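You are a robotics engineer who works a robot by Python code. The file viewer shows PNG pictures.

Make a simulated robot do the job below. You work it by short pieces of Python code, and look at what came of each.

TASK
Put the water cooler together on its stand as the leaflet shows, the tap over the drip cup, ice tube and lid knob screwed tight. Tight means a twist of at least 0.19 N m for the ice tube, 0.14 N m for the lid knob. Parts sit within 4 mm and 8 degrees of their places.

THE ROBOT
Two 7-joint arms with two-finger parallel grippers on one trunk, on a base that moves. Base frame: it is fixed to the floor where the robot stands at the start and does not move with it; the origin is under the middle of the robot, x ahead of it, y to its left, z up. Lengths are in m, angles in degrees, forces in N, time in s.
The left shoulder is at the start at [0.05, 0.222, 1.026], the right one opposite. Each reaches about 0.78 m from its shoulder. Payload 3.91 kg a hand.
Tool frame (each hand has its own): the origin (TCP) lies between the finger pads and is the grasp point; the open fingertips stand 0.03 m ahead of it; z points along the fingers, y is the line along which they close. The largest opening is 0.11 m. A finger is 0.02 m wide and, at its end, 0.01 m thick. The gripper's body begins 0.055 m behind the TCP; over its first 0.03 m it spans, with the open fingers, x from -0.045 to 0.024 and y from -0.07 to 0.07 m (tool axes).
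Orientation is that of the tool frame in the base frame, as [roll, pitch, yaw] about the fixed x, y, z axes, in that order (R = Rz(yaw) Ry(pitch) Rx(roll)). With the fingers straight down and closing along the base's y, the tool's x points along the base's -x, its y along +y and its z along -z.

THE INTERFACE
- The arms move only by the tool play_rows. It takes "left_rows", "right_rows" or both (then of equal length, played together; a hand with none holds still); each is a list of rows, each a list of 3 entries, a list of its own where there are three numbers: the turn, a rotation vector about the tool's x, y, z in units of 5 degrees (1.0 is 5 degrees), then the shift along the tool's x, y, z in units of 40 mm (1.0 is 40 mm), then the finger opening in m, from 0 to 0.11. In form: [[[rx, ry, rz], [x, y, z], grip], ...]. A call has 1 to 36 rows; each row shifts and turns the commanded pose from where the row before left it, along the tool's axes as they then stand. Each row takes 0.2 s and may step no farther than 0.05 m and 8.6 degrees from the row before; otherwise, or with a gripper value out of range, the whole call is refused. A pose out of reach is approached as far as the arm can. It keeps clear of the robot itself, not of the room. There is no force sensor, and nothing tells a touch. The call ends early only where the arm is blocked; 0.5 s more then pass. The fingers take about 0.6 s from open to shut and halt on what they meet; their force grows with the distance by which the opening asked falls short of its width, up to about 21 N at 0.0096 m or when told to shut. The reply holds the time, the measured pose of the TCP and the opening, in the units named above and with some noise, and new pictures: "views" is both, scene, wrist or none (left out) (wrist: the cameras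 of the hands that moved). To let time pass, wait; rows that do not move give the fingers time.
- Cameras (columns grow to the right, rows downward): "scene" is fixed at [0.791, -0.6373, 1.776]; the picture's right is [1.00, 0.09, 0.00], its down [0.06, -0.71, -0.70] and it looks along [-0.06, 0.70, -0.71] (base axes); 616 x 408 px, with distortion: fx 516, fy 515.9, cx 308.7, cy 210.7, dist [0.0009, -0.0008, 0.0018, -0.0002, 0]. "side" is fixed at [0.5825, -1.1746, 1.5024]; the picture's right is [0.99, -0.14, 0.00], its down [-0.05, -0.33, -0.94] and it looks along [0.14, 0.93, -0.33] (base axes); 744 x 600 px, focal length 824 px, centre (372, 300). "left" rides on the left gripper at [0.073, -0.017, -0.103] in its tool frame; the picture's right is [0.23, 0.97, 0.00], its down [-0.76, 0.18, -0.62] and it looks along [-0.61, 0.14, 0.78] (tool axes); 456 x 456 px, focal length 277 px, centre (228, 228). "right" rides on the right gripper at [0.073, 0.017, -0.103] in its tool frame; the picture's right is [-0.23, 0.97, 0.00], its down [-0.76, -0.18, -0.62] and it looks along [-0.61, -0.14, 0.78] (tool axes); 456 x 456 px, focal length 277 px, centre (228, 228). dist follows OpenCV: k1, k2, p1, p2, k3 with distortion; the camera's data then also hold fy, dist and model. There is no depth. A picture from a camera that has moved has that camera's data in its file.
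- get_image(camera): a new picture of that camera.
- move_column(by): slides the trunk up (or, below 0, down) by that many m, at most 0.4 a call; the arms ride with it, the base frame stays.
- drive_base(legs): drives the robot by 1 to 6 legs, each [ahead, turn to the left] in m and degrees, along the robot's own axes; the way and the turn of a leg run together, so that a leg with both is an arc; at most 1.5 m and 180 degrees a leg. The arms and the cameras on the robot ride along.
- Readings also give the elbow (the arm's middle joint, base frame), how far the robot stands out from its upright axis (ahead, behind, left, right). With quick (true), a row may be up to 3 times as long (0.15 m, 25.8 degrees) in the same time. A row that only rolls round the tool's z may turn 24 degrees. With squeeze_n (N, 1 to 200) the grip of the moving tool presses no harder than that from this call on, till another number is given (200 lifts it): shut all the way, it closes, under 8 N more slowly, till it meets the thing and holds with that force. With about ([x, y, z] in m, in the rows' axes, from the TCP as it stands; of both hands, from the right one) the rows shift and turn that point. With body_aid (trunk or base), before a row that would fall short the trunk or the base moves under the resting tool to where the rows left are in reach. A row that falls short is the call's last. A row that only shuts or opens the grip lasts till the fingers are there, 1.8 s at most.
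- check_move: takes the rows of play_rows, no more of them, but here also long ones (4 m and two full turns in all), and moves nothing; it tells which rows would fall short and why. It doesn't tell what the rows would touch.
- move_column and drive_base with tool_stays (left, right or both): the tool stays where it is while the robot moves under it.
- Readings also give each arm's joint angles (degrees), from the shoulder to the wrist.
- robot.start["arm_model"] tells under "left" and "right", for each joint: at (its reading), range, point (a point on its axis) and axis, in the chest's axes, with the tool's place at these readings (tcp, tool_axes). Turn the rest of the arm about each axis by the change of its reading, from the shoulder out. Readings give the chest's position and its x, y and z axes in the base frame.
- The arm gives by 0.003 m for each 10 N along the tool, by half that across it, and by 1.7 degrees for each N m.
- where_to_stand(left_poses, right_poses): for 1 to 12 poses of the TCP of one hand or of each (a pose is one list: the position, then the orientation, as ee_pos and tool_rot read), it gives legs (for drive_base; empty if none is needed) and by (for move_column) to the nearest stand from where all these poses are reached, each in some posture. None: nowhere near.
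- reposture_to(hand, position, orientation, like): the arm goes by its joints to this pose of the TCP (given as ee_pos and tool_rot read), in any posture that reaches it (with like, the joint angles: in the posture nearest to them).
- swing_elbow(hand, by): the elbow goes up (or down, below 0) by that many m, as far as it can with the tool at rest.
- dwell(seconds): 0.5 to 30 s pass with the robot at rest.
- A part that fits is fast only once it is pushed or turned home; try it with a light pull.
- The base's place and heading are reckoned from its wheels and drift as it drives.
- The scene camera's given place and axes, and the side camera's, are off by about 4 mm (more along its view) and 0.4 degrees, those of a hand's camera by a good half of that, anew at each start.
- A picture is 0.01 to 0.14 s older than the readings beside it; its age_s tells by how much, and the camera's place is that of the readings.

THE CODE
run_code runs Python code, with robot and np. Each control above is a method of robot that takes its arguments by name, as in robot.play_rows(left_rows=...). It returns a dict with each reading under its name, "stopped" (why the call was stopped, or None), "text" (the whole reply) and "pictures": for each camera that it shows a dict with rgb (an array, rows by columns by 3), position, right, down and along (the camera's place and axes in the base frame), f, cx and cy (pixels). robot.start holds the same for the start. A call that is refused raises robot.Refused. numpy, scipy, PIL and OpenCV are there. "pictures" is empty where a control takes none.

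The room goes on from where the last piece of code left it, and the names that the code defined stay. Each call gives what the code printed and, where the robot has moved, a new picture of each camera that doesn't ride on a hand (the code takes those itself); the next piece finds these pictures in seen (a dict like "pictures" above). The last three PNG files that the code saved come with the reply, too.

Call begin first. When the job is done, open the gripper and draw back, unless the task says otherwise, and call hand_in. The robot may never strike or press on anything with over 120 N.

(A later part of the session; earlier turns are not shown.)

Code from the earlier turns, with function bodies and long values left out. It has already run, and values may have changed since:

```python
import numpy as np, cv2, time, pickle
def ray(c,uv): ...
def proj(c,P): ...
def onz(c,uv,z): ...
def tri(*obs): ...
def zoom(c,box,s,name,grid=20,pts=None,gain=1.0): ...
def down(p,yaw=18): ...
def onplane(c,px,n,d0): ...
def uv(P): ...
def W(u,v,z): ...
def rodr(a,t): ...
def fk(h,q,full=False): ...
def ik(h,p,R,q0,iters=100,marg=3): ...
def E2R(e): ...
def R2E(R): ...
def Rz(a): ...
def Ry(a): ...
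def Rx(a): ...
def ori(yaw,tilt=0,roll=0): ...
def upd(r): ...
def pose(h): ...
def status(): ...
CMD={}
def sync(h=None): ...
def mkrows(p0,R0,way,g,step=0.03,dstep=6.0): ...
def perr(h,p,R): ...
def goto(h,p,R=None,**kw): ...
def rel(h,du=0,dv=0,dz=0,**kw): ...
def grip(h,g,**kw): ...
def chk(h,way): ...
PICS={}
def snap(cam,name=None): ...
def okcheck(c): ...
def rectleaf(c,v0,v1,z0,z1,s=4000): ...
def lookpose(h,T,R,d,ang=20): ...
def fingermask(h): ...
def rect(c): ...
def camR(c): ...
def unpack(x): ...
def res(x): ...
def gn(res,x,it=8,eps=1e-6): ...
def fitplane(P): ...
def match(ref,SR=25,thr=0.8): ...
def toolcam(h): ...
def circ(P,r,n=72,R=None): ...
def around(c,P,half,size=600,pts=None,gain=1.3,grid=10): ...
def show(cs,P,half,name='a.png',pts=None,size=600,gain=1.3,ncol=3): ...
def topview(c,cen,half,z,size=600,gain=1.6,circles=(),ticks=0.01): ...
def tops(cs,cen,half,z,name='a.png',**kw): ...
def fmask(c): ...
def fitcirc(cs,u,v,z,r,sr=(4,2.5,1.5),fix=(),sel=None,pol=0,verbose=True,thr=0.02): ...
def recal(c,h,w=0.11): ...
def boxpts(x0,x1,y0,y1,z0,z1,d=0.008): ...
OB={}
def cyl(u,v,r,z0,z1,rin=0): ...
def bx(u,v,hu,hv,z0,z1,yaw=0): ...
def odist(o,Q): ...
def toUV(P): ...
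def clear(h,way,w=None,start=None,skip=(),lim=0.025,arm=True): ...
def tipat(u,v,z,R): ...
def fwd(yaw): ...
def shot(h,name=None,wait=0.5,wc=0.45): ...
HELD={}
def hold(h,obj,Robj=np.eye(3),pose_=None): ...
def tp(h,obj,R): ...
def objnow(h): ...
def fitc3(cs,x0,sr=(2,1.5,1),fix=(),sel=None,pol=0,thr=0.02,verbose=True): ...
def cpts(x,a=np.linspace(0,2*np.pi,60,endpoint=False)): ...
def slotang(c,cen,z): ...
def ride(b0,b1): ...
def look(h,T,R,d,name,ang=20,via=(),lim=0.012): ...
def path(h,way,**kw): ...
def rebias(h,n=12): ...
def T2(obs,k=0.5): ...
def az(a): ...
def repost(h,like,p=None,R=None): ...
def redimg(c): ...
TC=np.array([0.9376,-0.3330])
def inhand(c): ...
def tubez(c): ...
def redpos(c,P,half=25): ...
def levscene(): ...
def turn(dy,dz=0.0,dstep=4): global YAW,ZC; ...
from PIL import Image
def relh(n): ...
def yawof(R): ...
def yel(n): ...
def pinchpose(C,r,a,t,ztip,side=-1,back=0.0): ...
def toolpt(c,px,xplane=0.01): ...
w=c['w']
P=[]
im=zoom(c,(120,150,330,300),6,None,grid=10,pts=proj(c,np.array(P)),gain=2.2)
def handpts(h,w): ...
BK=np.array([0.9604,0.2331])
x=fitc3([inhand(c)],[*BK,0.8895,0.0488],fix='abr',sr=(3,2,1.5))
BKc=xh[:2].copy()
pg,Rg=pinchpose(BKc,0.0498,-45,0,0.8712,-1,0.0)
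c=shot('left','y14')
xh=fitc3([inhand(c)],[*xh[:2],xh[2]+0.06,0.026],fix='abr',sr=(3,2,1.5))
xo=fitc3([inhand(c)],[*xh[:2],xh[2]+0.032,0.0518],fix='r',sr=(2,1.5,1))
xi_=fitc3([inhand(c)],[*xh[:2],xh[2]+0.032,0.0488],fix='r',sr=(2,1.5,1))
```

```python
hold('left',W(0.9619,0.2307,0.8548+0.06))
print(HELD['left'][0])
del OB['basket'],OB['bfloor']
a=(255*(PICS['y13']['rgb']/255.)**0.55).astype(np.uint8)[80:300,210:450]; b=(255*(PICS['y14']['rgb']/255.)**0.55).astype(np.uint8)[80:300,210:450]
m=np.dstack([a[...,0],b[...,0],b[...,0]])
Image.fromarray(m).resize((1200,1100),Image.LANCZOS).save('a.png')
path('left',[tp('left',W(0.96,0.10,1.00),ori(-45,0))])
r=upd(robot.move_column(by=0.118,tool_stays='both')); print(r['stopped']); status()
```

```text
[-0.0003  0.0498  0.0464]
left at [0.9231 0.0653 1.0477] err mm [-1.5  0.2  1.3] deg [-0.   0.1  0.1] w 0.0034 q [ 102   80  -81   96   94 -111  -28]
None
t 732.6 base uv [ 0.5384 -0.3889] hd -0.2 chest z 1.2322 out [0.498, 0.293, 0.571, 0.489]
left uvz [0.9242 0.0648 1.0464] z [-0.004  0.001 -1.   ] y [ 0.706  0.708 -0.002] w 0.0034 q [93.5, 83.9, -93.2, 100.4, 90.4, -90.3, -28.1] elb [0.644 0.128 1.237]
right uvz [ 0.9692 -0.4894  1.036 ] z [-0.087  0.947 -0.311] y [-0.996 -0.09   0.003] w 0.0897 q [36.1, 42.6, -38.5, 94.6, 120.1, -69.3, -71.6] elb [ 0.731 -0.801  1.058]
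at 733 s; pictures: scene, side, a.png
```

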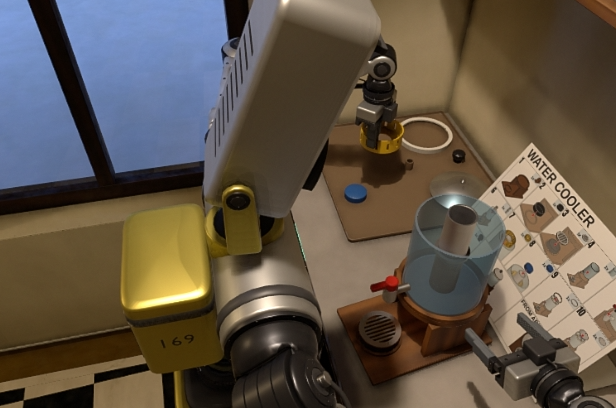

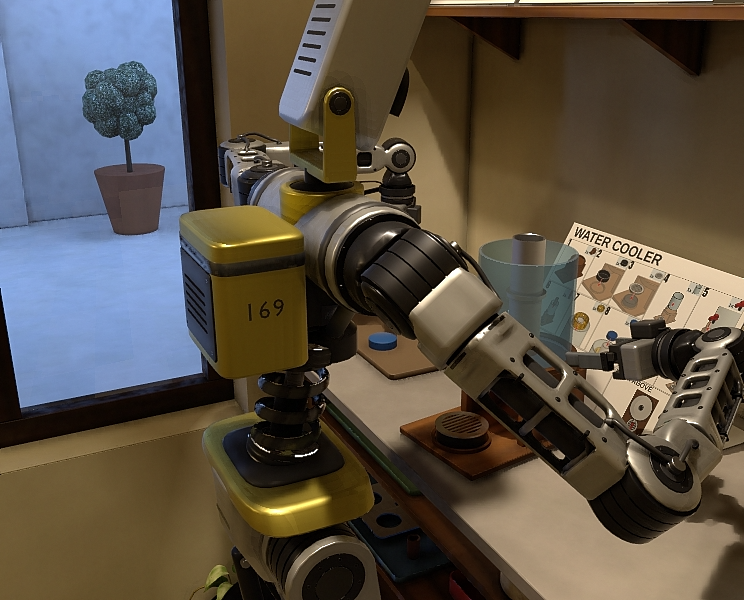

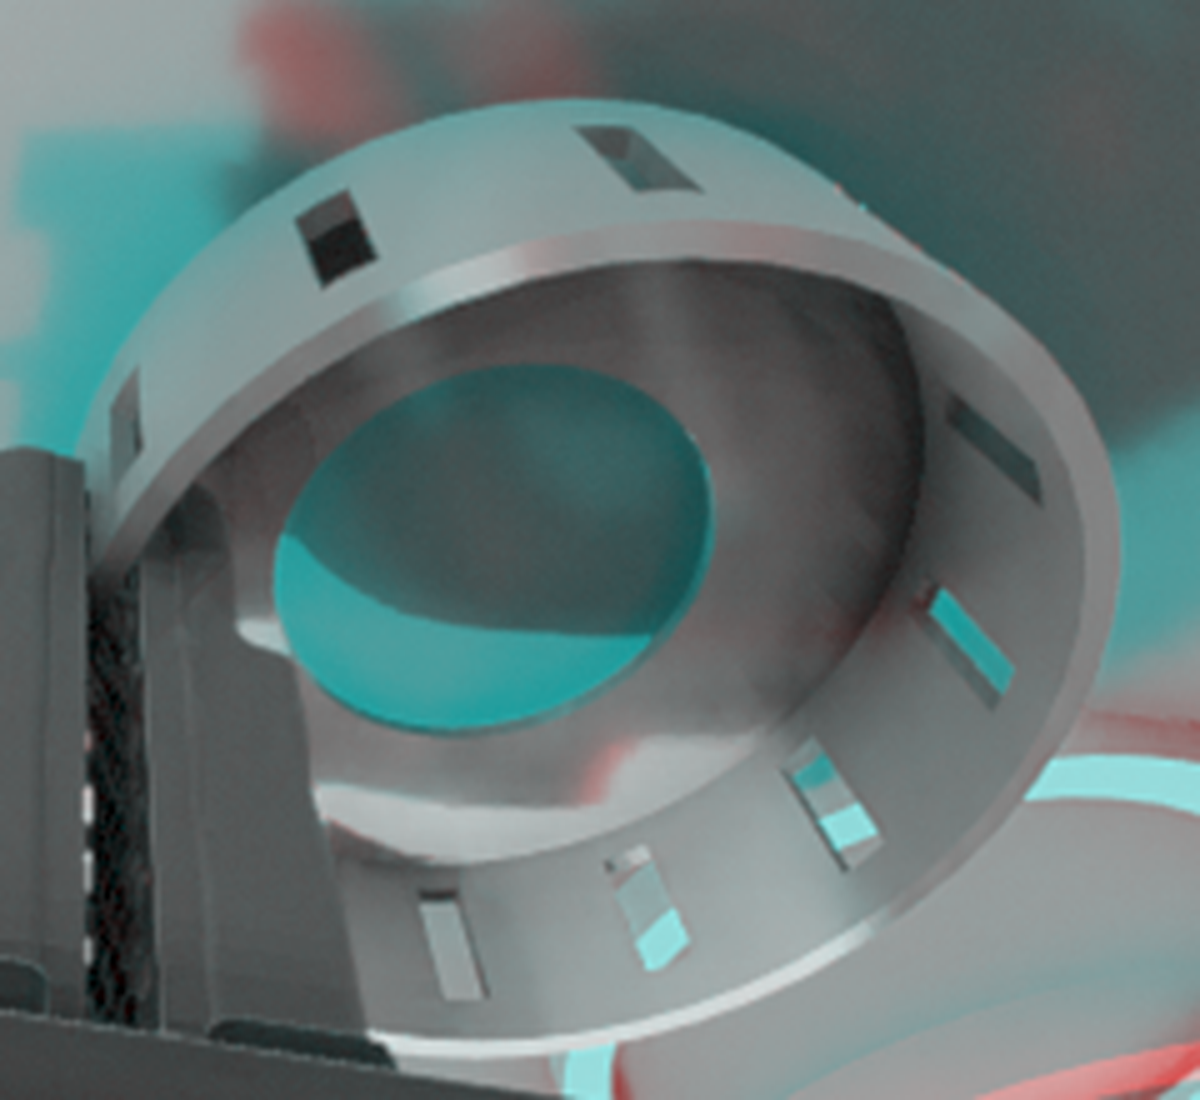

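```python
Rb=ori(-83,0)
way=[tp('left',W(0.96,0.0,1.16),ori(-55,0)),tp('left',W(0.96,-0.15,1.205),ori(-70,0)),tp('left',W(*TC,1.205),Rb),tp('left',W(*TC,1.19),Rb)]
clear('left',way); path('left',way)
c=shot('left','y15'); print(c['dev'],c['rdev'].round(2))
ci=inhand(c)
xr=fitc3([ci],[*TC,1.148,0.0745],fix='rab',sr=(4,2,1.5))
show([ci],W(*TC,1.18),0.09,size=1000,pts=np.vstack([cpts(xr),cpts([*xr[:2],xr[2]+0.0214,0.0248])]))
```

```text
clear mm: {}
left at [ 0.8878 -0.3383  1.238 ] err mm [-0.3  0.4  1.6] deg [-0.1  0.3 -0.3] w 0.0034 q [123  24 -90 102 122 -97  -3]
[-0.3  0.4  1.4] [-0.09  0.35 -0.31]
circle uvzr [ 0.9376 -0.3329  1.1484  0.0745] tilt deg [0. 0.] n [104] mad 0.24
at 737 s; pictures: scene, side, a.png
```

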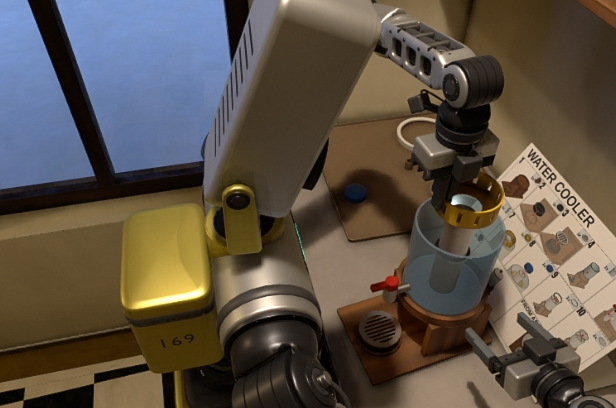

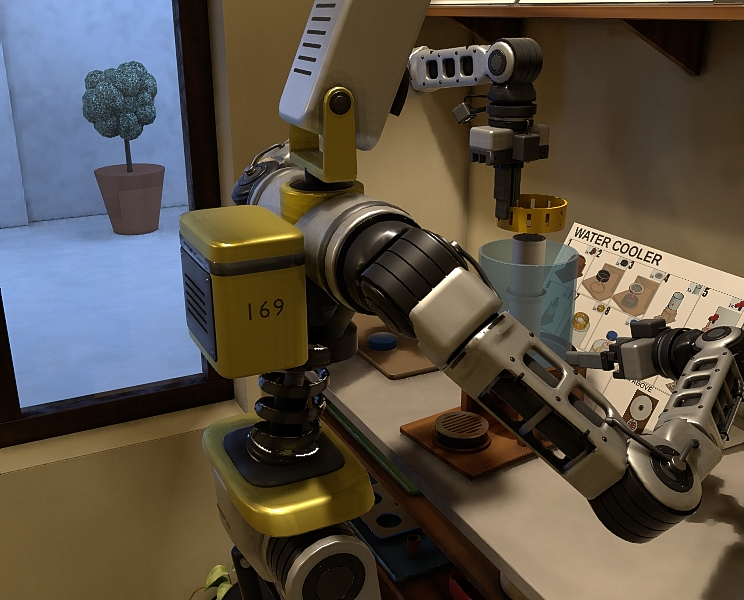

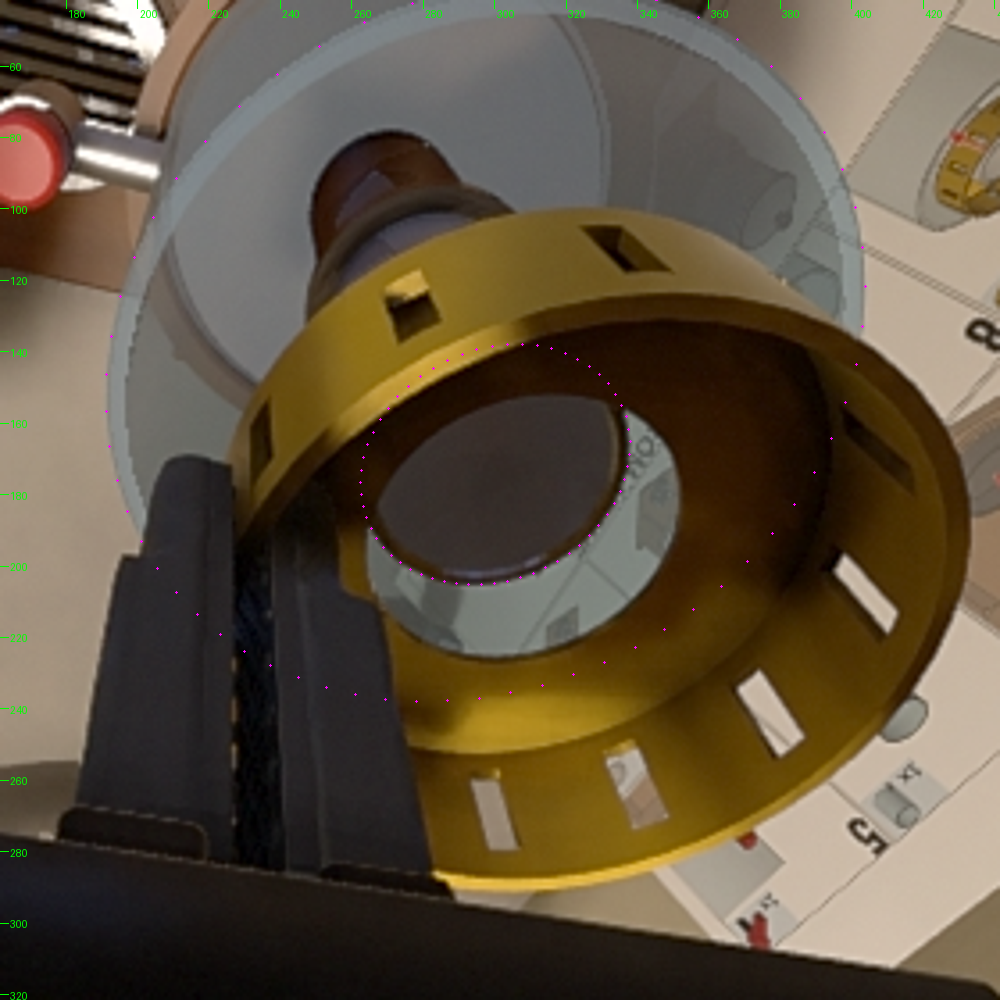

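```python
C_=np.array([0.9377,-0.3330])
out=[]
for z in (1.173,1.164,1.14):
    path('left',[tp('left',W(*C_,z),Rb)],step=0.005,verbose=False)
    c=shot('left','y16'); ci=inhand(c); out.append(ci); print(z,c['dev'],c['rdev'].round(2))
    xr=fitc3([ci],[*TC,1.1484,0.0745],fix='rab',sr=(3,2,1.5))
    if abs(c['dev'][2])>3.5: break
    if z==1.173:
        e=xr[:2]-C_
        if np.linalg.norm(e)>0.0007: C_=C_+e*0.8; print('corr',C_); path('left',[tp('left',W(*C_,z),Rb)],verbose=False)
show(out,W(*TC,1.165),0.08,size=640)
```

```text
1.173 [-0.9  0.1  0.3] [-0.02  0.43 -0.31]
circle uvzr [ 0.9381 -0.333   1.1499  0.0745] tilt deg [0. 0.] n [105] mad 0.25
1.164 [-0.8  0.1  0.2] [-0.16  0.29 -0.29]
circle uvzr [ 0.9388 -0.3331  1.15    0.0745] tilt deg [0. 0.] n [101] mad 0.24
1.14 [-1.8 -1.3 -0.3] [-0.05  0.31 -0.33]
circle uvzr [ 0.9386 -0.3325  1.1501  0.0745] tilt deg [0. 0.] n [92] mad 0.25
at 742 s; pictures: scene, side, a.png
```

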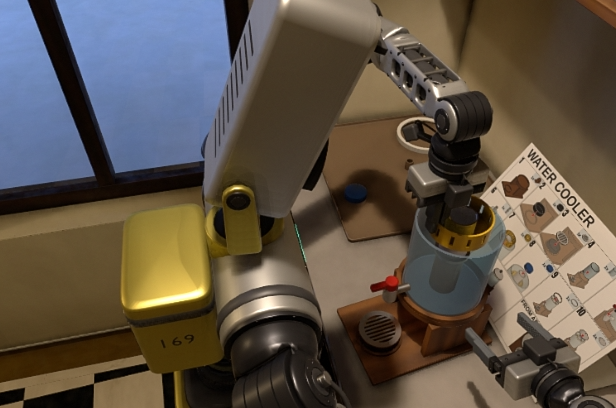

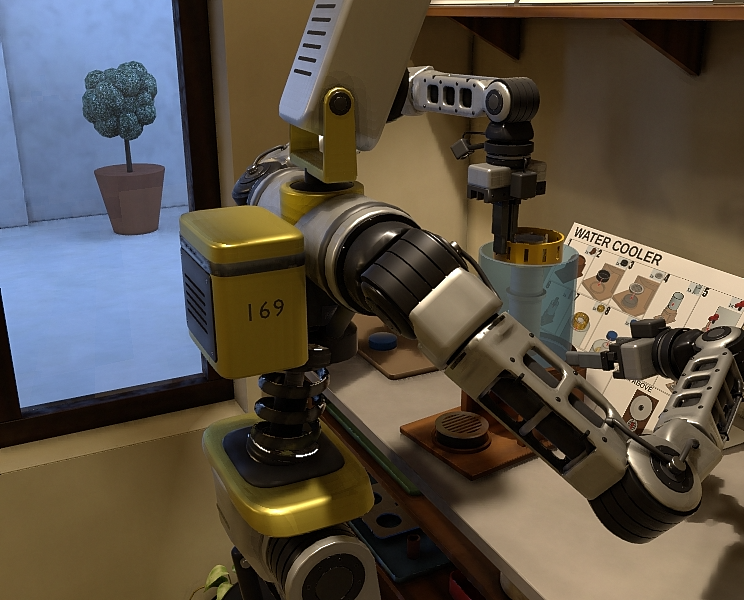

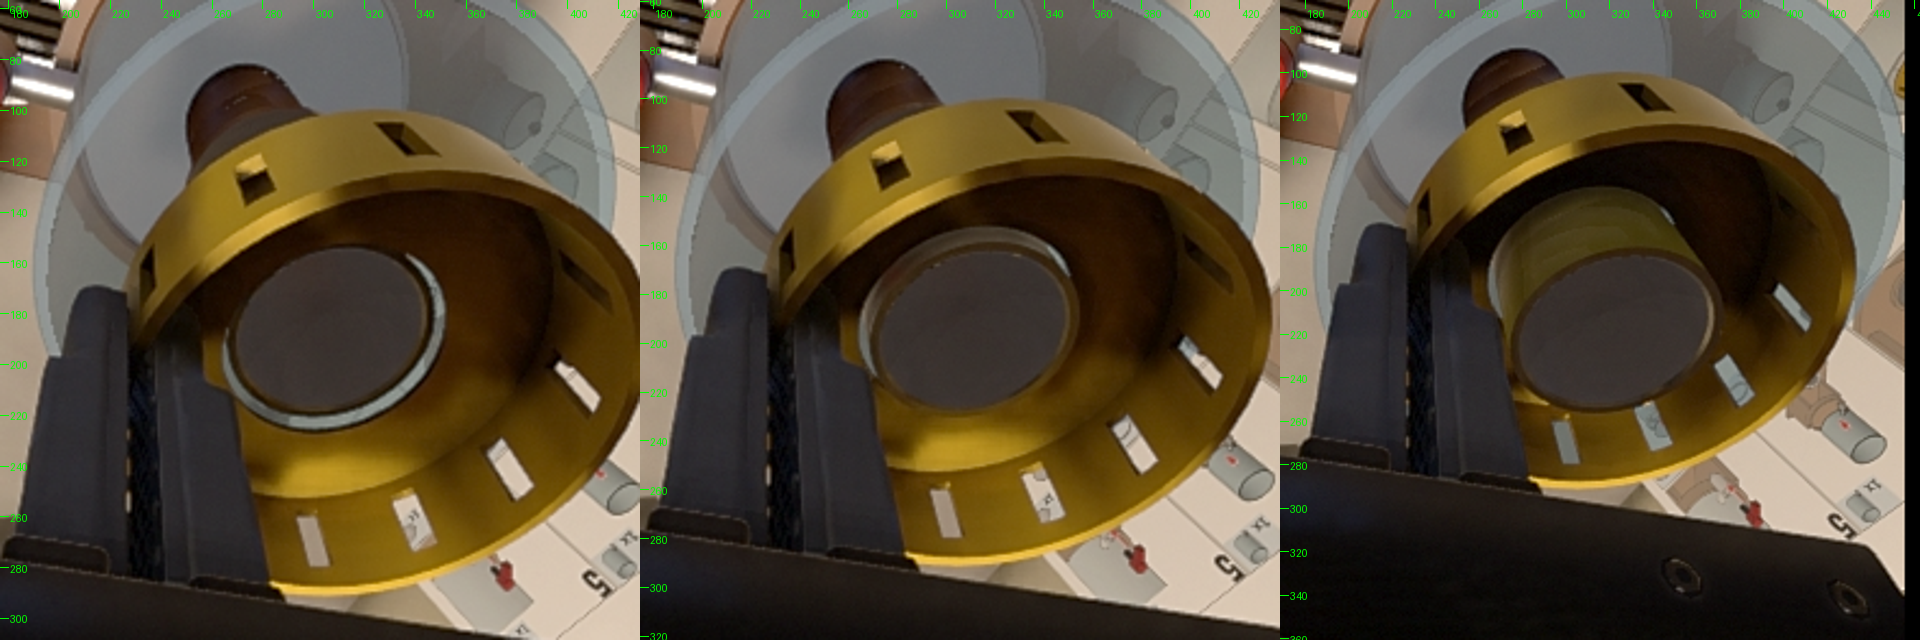

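```python
C_=np.array([0.9388,-0.3327])
out=[];outr=[]
for z in (1.11,1.092):
    path('left',[tp('left',W(*C_,z),Rb)],step=0.006,verbose=False)
    c=shot('left','y16'); ci=inhand(c); out.append(ci); print(z,c['dev'],c['rdev'].round(2))
    xr=fitc3([ci],[*TC,1.15,0.0745],fix='rab',sr=(3,2,1.5))
    outr.append(shot('right','r31'))
    if abs(c['dev'][2])>3.5: break
show(out,W(*TC,1.13),0.09,size=700,name='b.png')
show(outr,W(*TC,1.09),0.07,size=700)
```

```text
1.11 [-0.9 -0.1 -0.6] [-0.17  0.35 -0.35]
circle uvzr [ 0.9374 -0.3329  1.1501  0.0745] tilt deg [0. 0.] n [63] mad 0.23
1.092 [ 0.  -0.1 -0.2] [-0.07 -0.15 -0.35]
circle uvzr [ 0.9378 -0.3327  1.1499  0.0745] tilt deg [0. 0.] n [41] mad 0.13
at 747 s; pictures: scene, side, b.png, a.png
```

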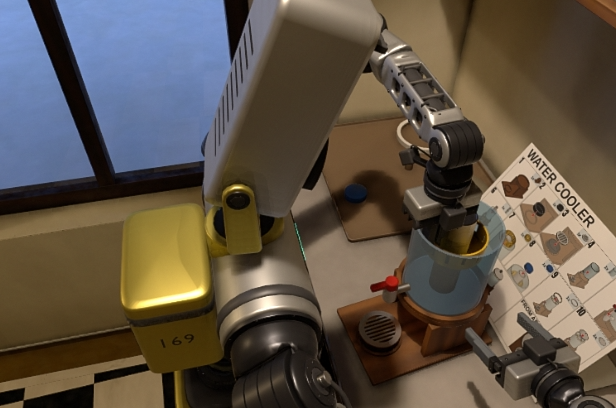

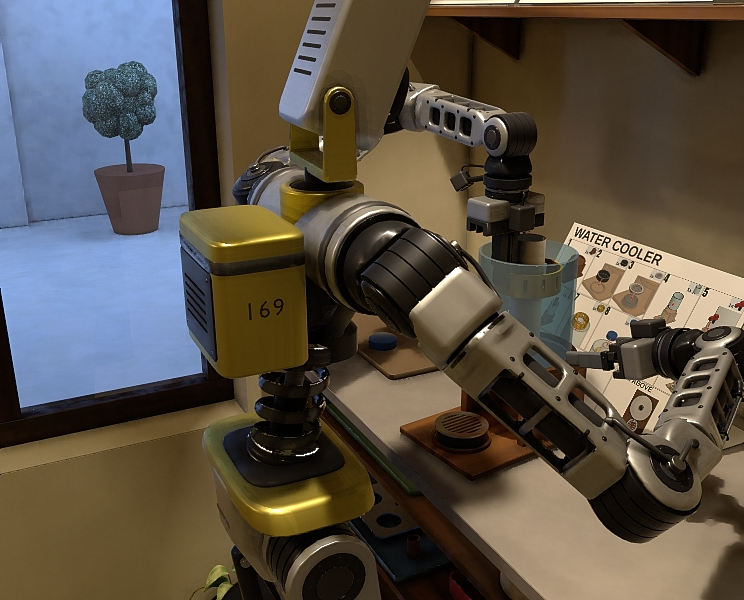

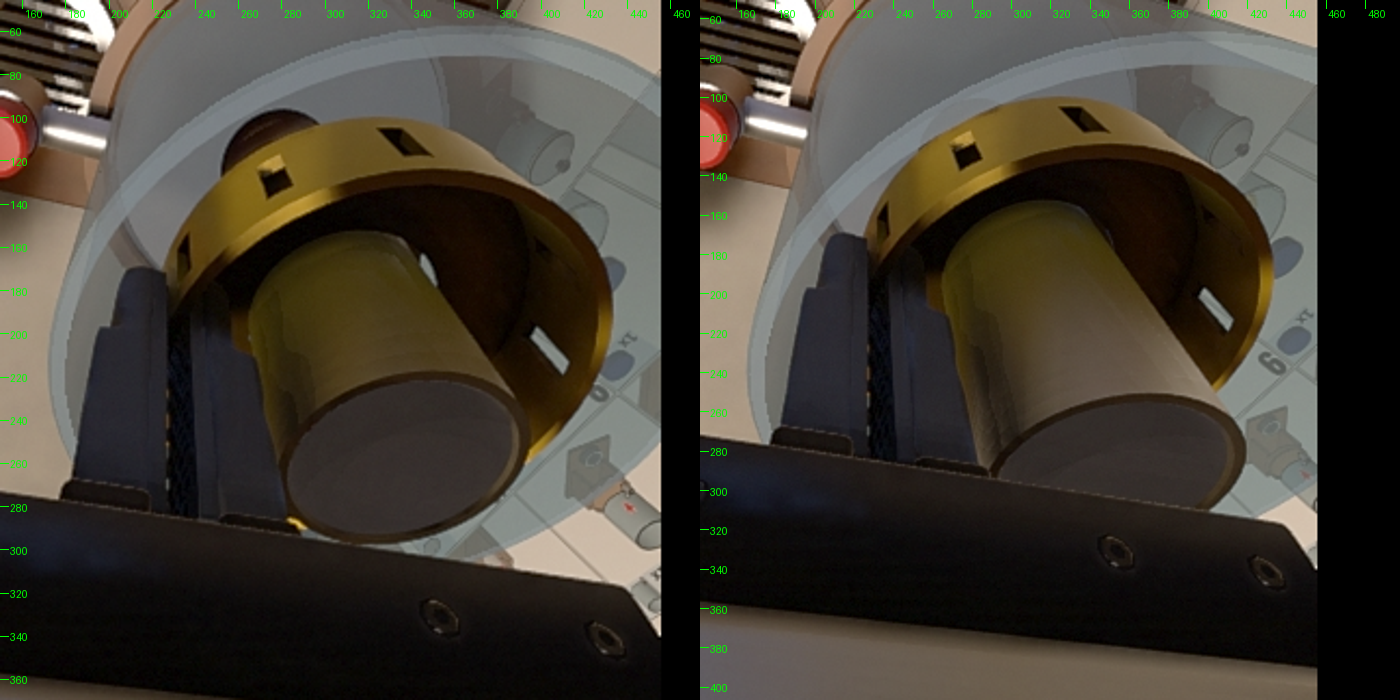

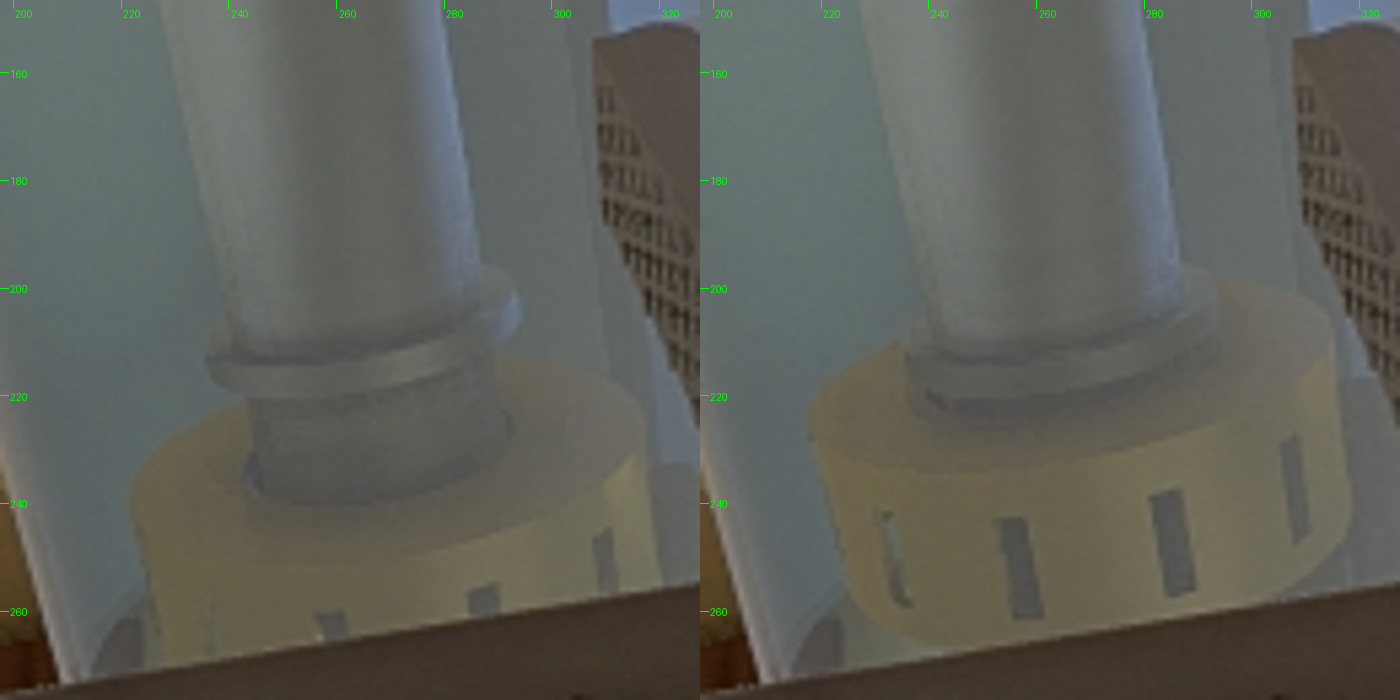

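```python
C_=np.array([0.9382,-0.3327])
out=[];outr=[]
for z in (1.088,1.0865,1.085):
    path('left',[tp('left',W(*C_,z),Rb)],step=0.003,verbose=False)
    c=shot('left','y16'); ci=inhand(c); out.append(ci); print(z,c['dev'],c['rdev'].round(2))
    outr.append(shot('right','r31'))
    print(fitc3([outr[-1]],[*TC,z,0.0518],fix='abr',sr=(2,1.5),thr=0.005,sel=(0.2,1),verbose=False)[:3].round(4))
show(outr,W(*TC,1.09),0.06,size=640)
```

```text
1.088 [-0.5 -0.3 -0.1] [-0.01 -0.09 -0.31]
[ 0.9361 -0.3324  1.0879]
1.0865 [-0.6 -1.4  0.2] [ 0.1 -0.2 -0.3]
[ 0.9363 -0.3303  1.0879]
1.085 [-0.9 -1.5  1.5] [ 0.09 -0.25 -0.26]
[ 0.9368 -0.3307  1.0878]
at 751 s; pictures: scene, side, a.png
```

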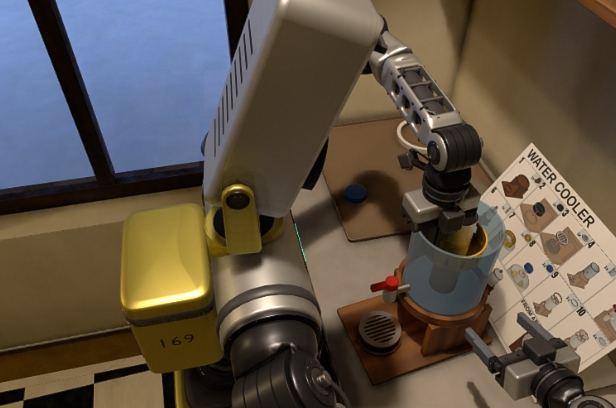

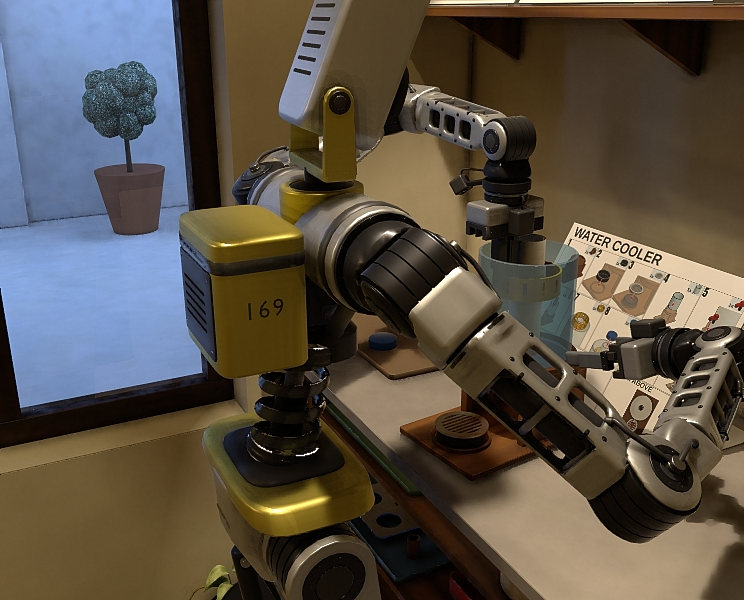

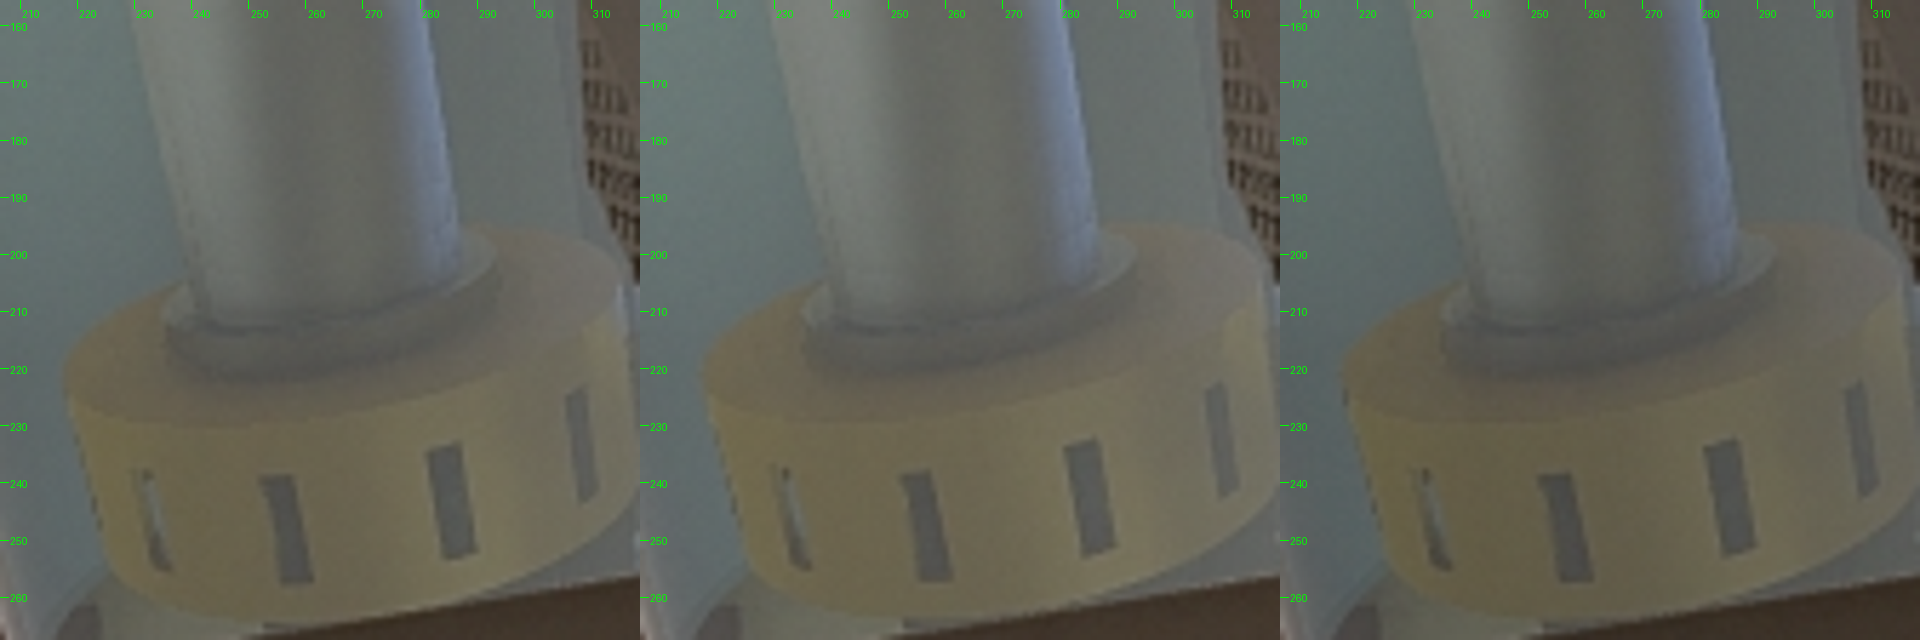

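```python
path('left',[tp('left',W(*C_,1.0866),Rb)],step=0.003,verbose=False)
grip('left',0.0085)
rel('left',0.0005,0,0.012)
c1=shot('right','r32')
p=CMD['left'][0]
path('left',[(p+W(0,0,0.09),Rb)],step=0.012)
c2=shot('right','r33'); c=shot('left','y17')
show([c1,c2],W(*TC,1.09),0.06,size=640)
ci=c
xr=fitc3([ci],[*TC,1.15,0.0745],fix='rab',sr=(3,2,1.5)); xb=fitc3([ci],[*xr[:2],xr[2]-0.027,0.0488],fix='rab',sr=(3,2,1.5)); xt=fitc3([ci],[*xr[:2],xr[2]+0.0214,0.0248],fix='rab',sr=(3,2,1.5))
show([c],W(*TC,1.15),0.09,size=900,name='b.png',pts=np.vstack([cpts(xr),cpts(xb),cpts(xt)]))
```

```text
left width 0.0081
left at [ 0.8871 -0.3386  1.1451] err mm [-2.1 -0.2  0.1] deg [-0.2  0.2 -0.3] w 0.0081 q [115  26 -97 112 113 -86   1]
left at [ 0.8888 -0.3383  1.2356] err mm [-0.5  0.1  0.6] deg [-0.1  0.3 -0.3] w 0.0081 q [123  25 -90 103 122 -96  -3]
circle uvzr [ 0.9358 -0.3325  1.15    0.0745] tilt deg [0. 0.] n [107] mad 0.13
circle uvzr [ 0.936  -0.3319  1.1274  0.0488] tilt deg [0. 0.] n [108] mad 0.37
circle uvzr [ 0.9363 -0.333   1.1707  0.0248] tilt deg [0. 0.] n [110] mad 0.14
at 757 s; pictures: scene, side, a.png, b.png
```

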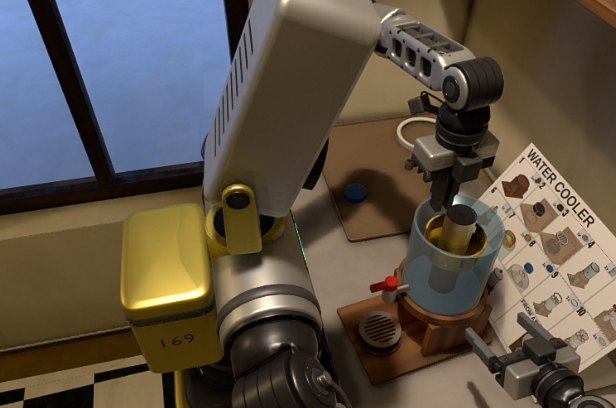

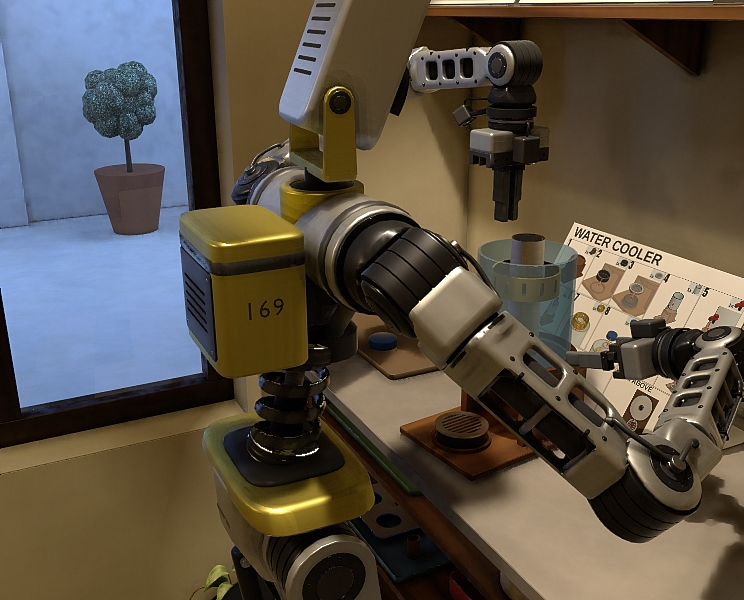

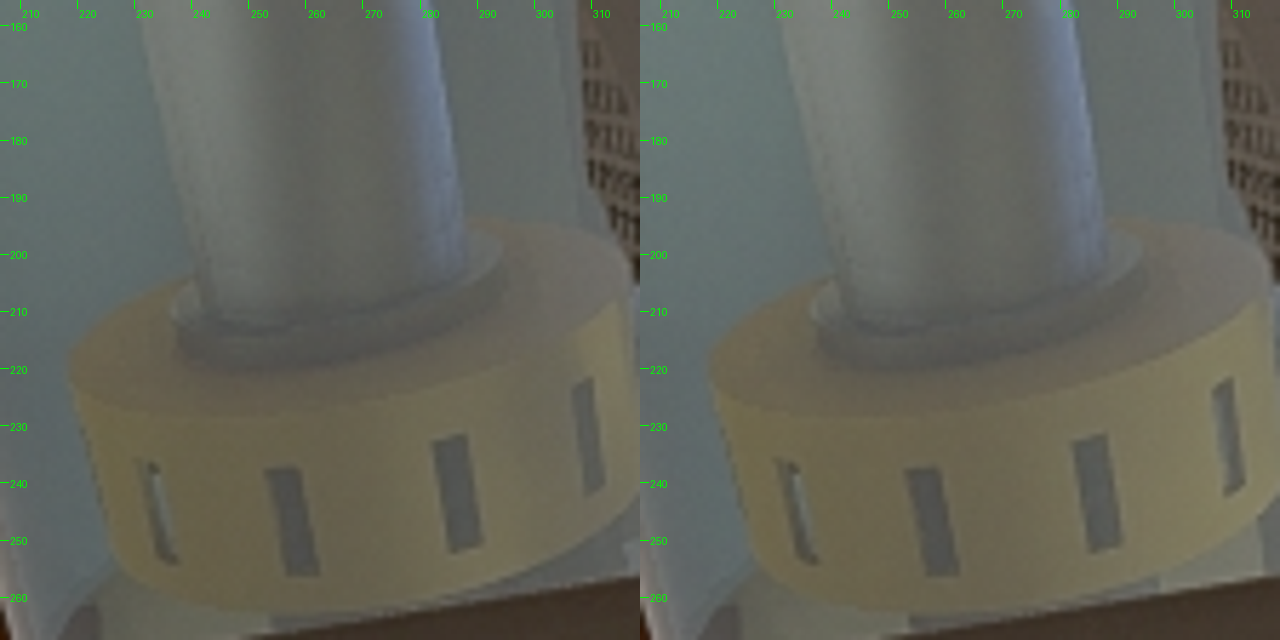

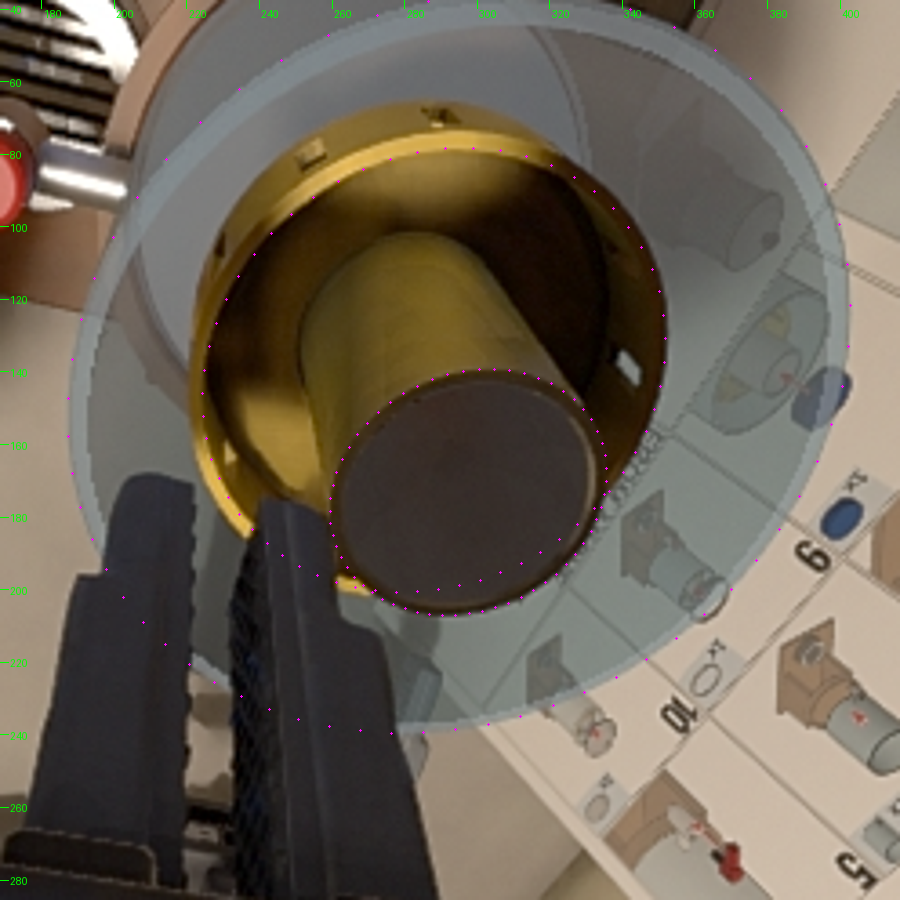

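```python
TC0=TC.copy(); TC=np.array([0.9361,-0.3328])
OB['basket']=cyl(*TC,0.052,1.086,1.123,0.0488)
grip('left',0.08)
way=[(W(0.91,-0.22,1.24),ori(-70,0)),(W(0.92,-0.08,1.19),ori(-40,0)),(W(0.91,0.05,1.02),ori(-10,0))]
clear('left',way); path('left',way)
K=W(0.894,0.066,0.865)
look('left',K,ori(0,10),0.19,'c1',ang=22)
look('left',K,ori(75,5),0.19,'c2',ang=22)
cs=['c1','c2']
x=fitc3(cs,[0.894,0.066,0.87,0.029],fix='ab',sr=(5,3,2,1.5),sel=(-1,0.2))
show(cs,K,0.045,size=800,pts=cpts(x),gain=1.8)
```

```text
left width 0.0802
clear mm: {}
left at [0.9093 0.0493 1.0209] err mm [-0.7 -0.7  0.9] deg [ 0.1  0.  -0.3] w 0.0802 q [ 106   86 -111  106   90  -85   10]
clear mm: {}
left at [0.8803 0.0824 0.9372] err mm [-2.8 -0.6 -0.2] deg [ 0.1 -0.2 -0.1] w 0.0802 q [  96   96 -116  109   79  -61   16]
clear mm: {}
left at [0.8758 0.0656 0.9394] err mm [-0.6 -0.4  1.4] deg [ 0.  -0.2  0.2] w 0.0802 q [  91   90 -112  110   77  -71   99]
circle uvzr [0.8948 0.0691 0.869  0.0292] tilt deg [0. 0.] n [88, 88] mad 0.13
at 767 s; pictures: scene, side, a.png
```

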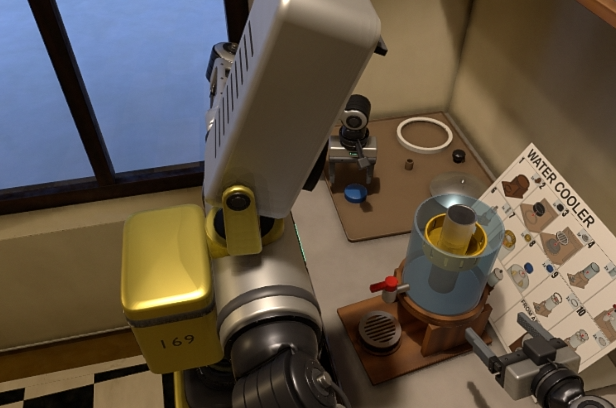

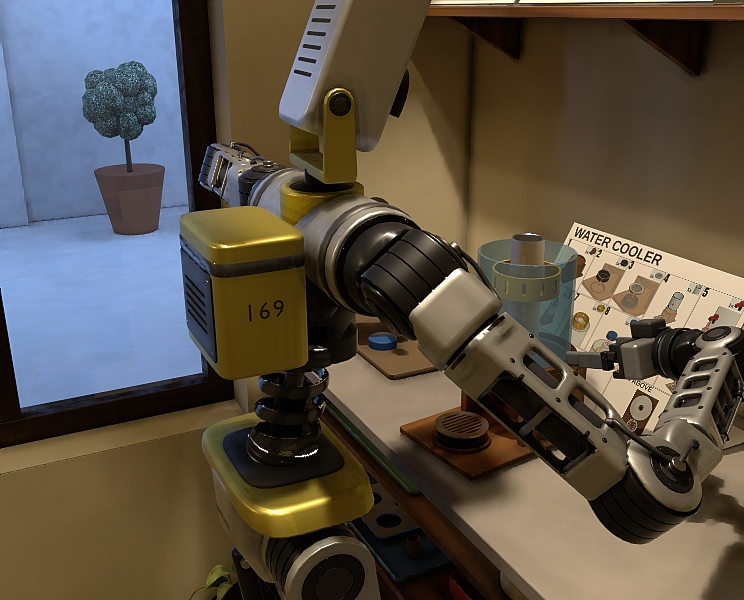

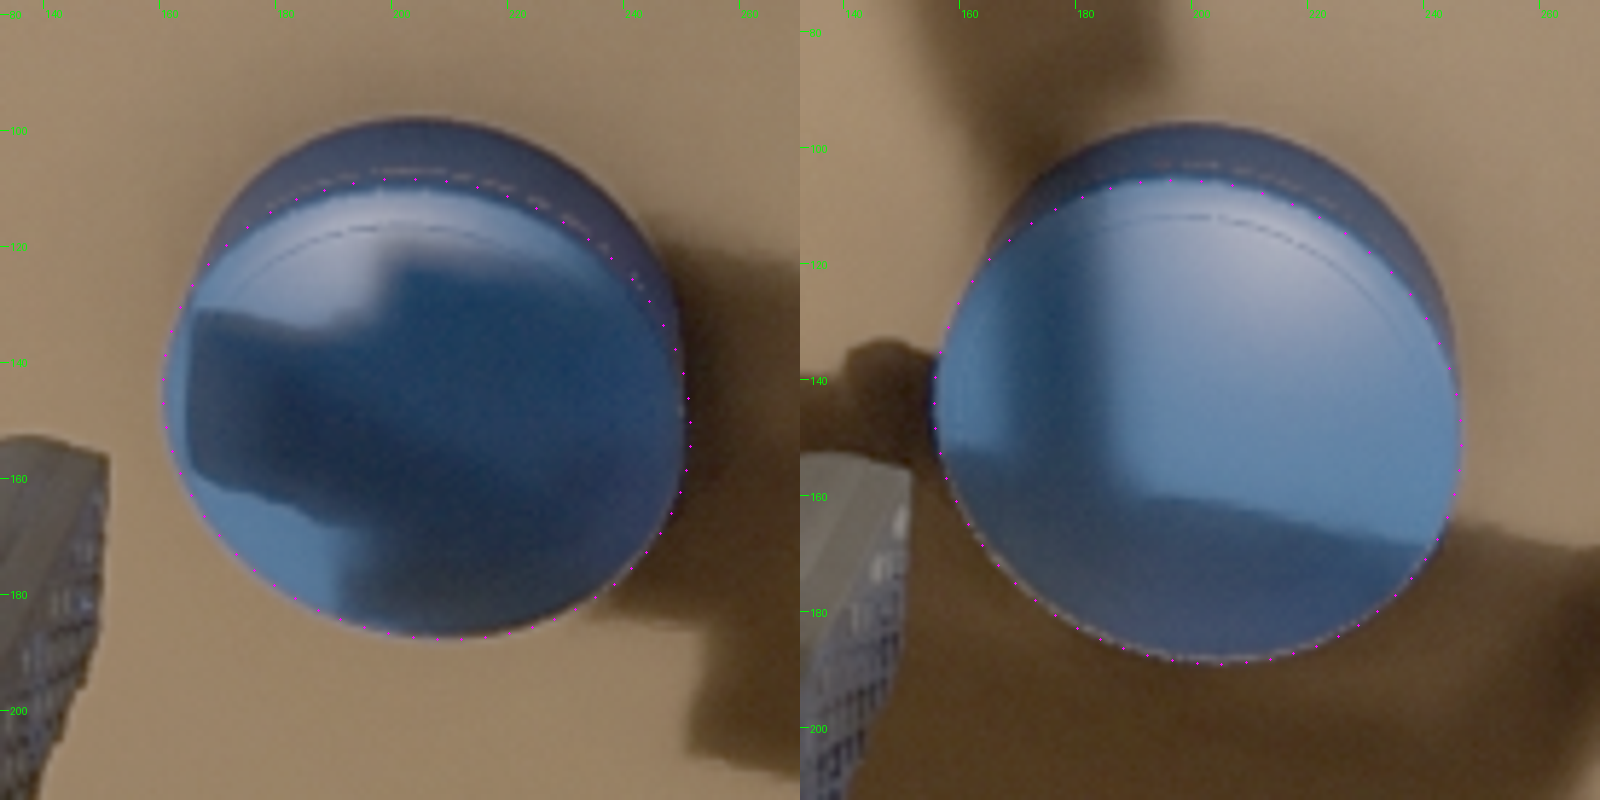

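```python
rebias('left',6)
Rc_=ori(10,0); KC=np.array([0.8948,0.0688])
path('left',[(W(*KC,0.925),Rc_),(W(*KC,0.905),Rc_)])
c=shot('left','c3'); print(c['dev'],c['rdev'].round(2))
x=fitc3([inhand(c)],[*KC,0.870,0.0288],fix='abr',sr=(3,2,1.5))
x2=fitc3([inhand(c)],[*x[:2],0.854,0.029],fix='abuvr',sr=(3,2,1.5),sel=(0.3,1))
x3=fitc3([inhand(c)],[*KC,0.870-c['dev'][2]/1000,0.0288],fix='abz',sr=(3,2,1.5))
show([inhand(c)],K,0.045,size=800,pts=np.vstack([cpts(x),cpts(x2)]),gain=1.8)
```

```text
rebias left 6 [-0.86 -0.38  0.57  0.04 -0.04 -0.08] sd [0.99 0.91 0.65 0.08 0.16 0.19]
left at [0.895  0.0695 0.9038] err mm [ 0.2  0.7 -1.2] deg [-0.2 -0.1 -0.1] w 0.0802 q [  84   84 -110  100   85  -64   27]
[-0.3  0.2 -1. ] [-0.12 -0.19 -0.03]
circle uvzr [0.8942 0.0677 0.8723 0.0288] tilt deg [0. 0.] n [158] mad 0.12
circle uvzr [0.8942 0.0677 0.8572 0.029 ] tilt deg [0. 0.] n [62] mad 0.25
circle uvzr [0.8949 0.068  0.871  0.0291] tilt deg [0. 0.] n [158] mad 0.12
at 770 s; pictures: scene, side, a.png
```

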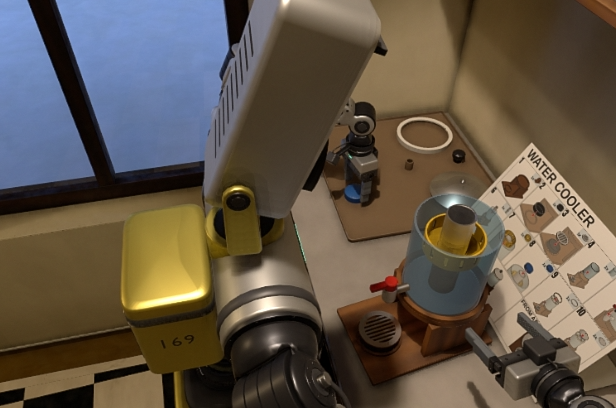

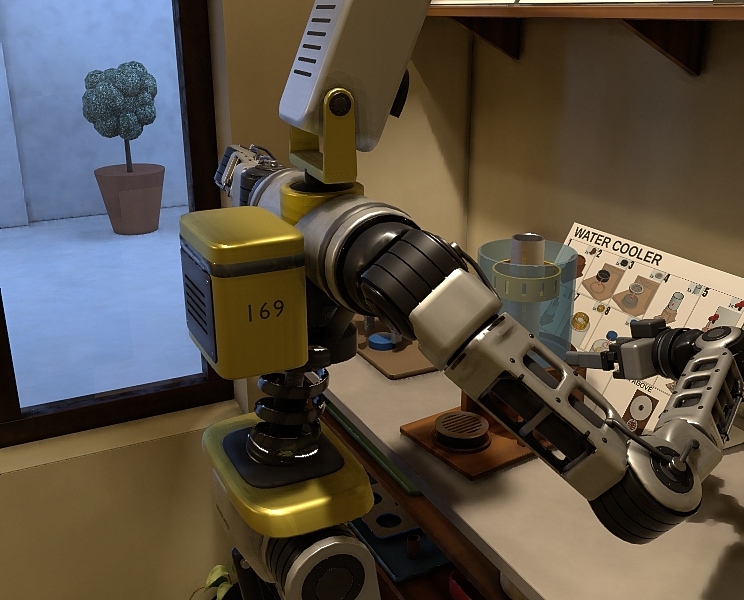

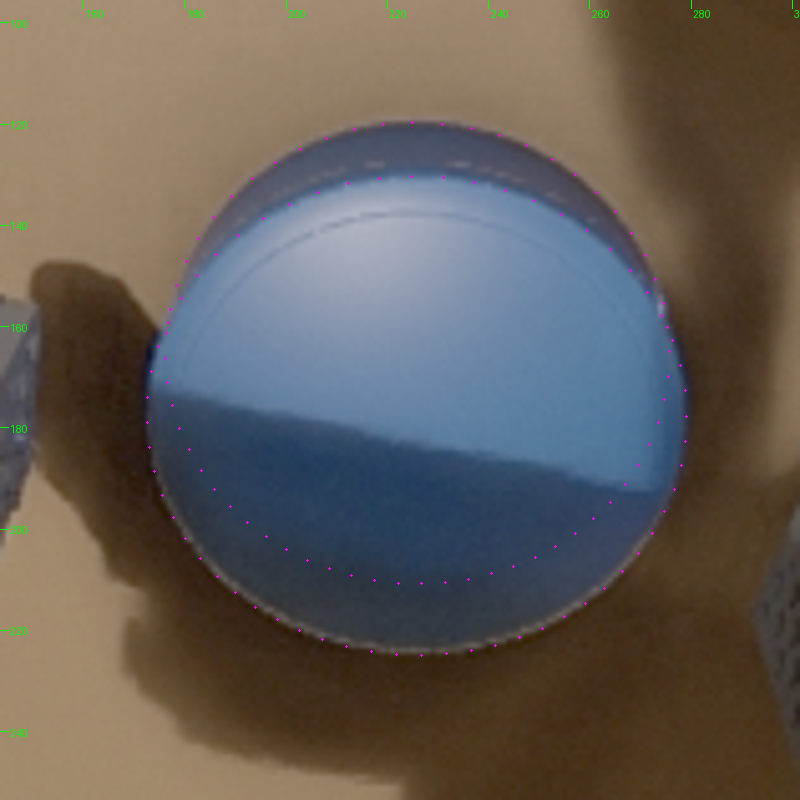

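```python
KC=np.array([0.8948,0.0680])
path('left',[(W(*KC,0.8882),Rc_)],step=0.006)
grip('left',0.0,squeeze_n=16)
c=shot('left','c4'); print(c['dev'],c['rdev'].round(2),c['w'])
x=fitc3([inhand(c)],[*KC,0.871,0.0291],fix='abr',sr=(3,2,1.5))
rel('left',0,0,0.05)
c=shot('left','c5'); print(c['dev'],c['rdev'].round(2),c['w'])
x=fitc3([inhand(c)],[*x[:2],x[2]+0.05,0.0291],fix='abr',sr=(3,2,1.5))
xx=fitc3([inhand(c)],[*x[:3],0.0291],fix='r',sr=(2,1.5))
x2=fitc3([inhand(c)],[*x[:2],x[2]-0.016,0.0291],fix='abuvr',sr=(3,2,1.5),sel=(0.3,1))
show([inhand(c)],W(*x[:3]),0.045,size=800,pts=np.vstack([cpts(x),cpts(x2)]),gain=1.8)
```

```text
left at [0.8946 0.0688 0.8884] err mm [-0.2  0.8  0.2] deg [-0.2 -0.1 -0. ] w 0.0802 q [  82   82 -111   98   84  -62   28]
left width 0.0565
[0.  0.2 0.2] [-0.19 -0.13  0.02] 0.0565
circle uvzr [0.8954 0.0683 0.8699 0.0291] tilt deg [0. 0.] n [111] mad 0.13
left at [0.8939 0.0668 0.9381] err mm [-0.9 -1.2 -0.1] deg [-0.2 -0.1 -0. ] w 0.0565 q [  86   86 -106  103   86  -71   28]
[ 0.3 -1.5 -0. ] [-0.2  -0.14  0.  ] 0.0565
circle uvzr [0.8959 0.0688 0.9185 0.0291] tilt deg [0. 0.] n [112] mad 0.24
circle uvzr [0.8951 0.0686 0.9201 0.0291] tilt deg [-1.6  0.1] n [108] mad 0.12
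circle uvzr [0.8959 0.0688 0.9011 0.0291] tilt deg [0. 0.] n [59] mad 0.24
at 774 s; pictures: scene, side, a.png
```

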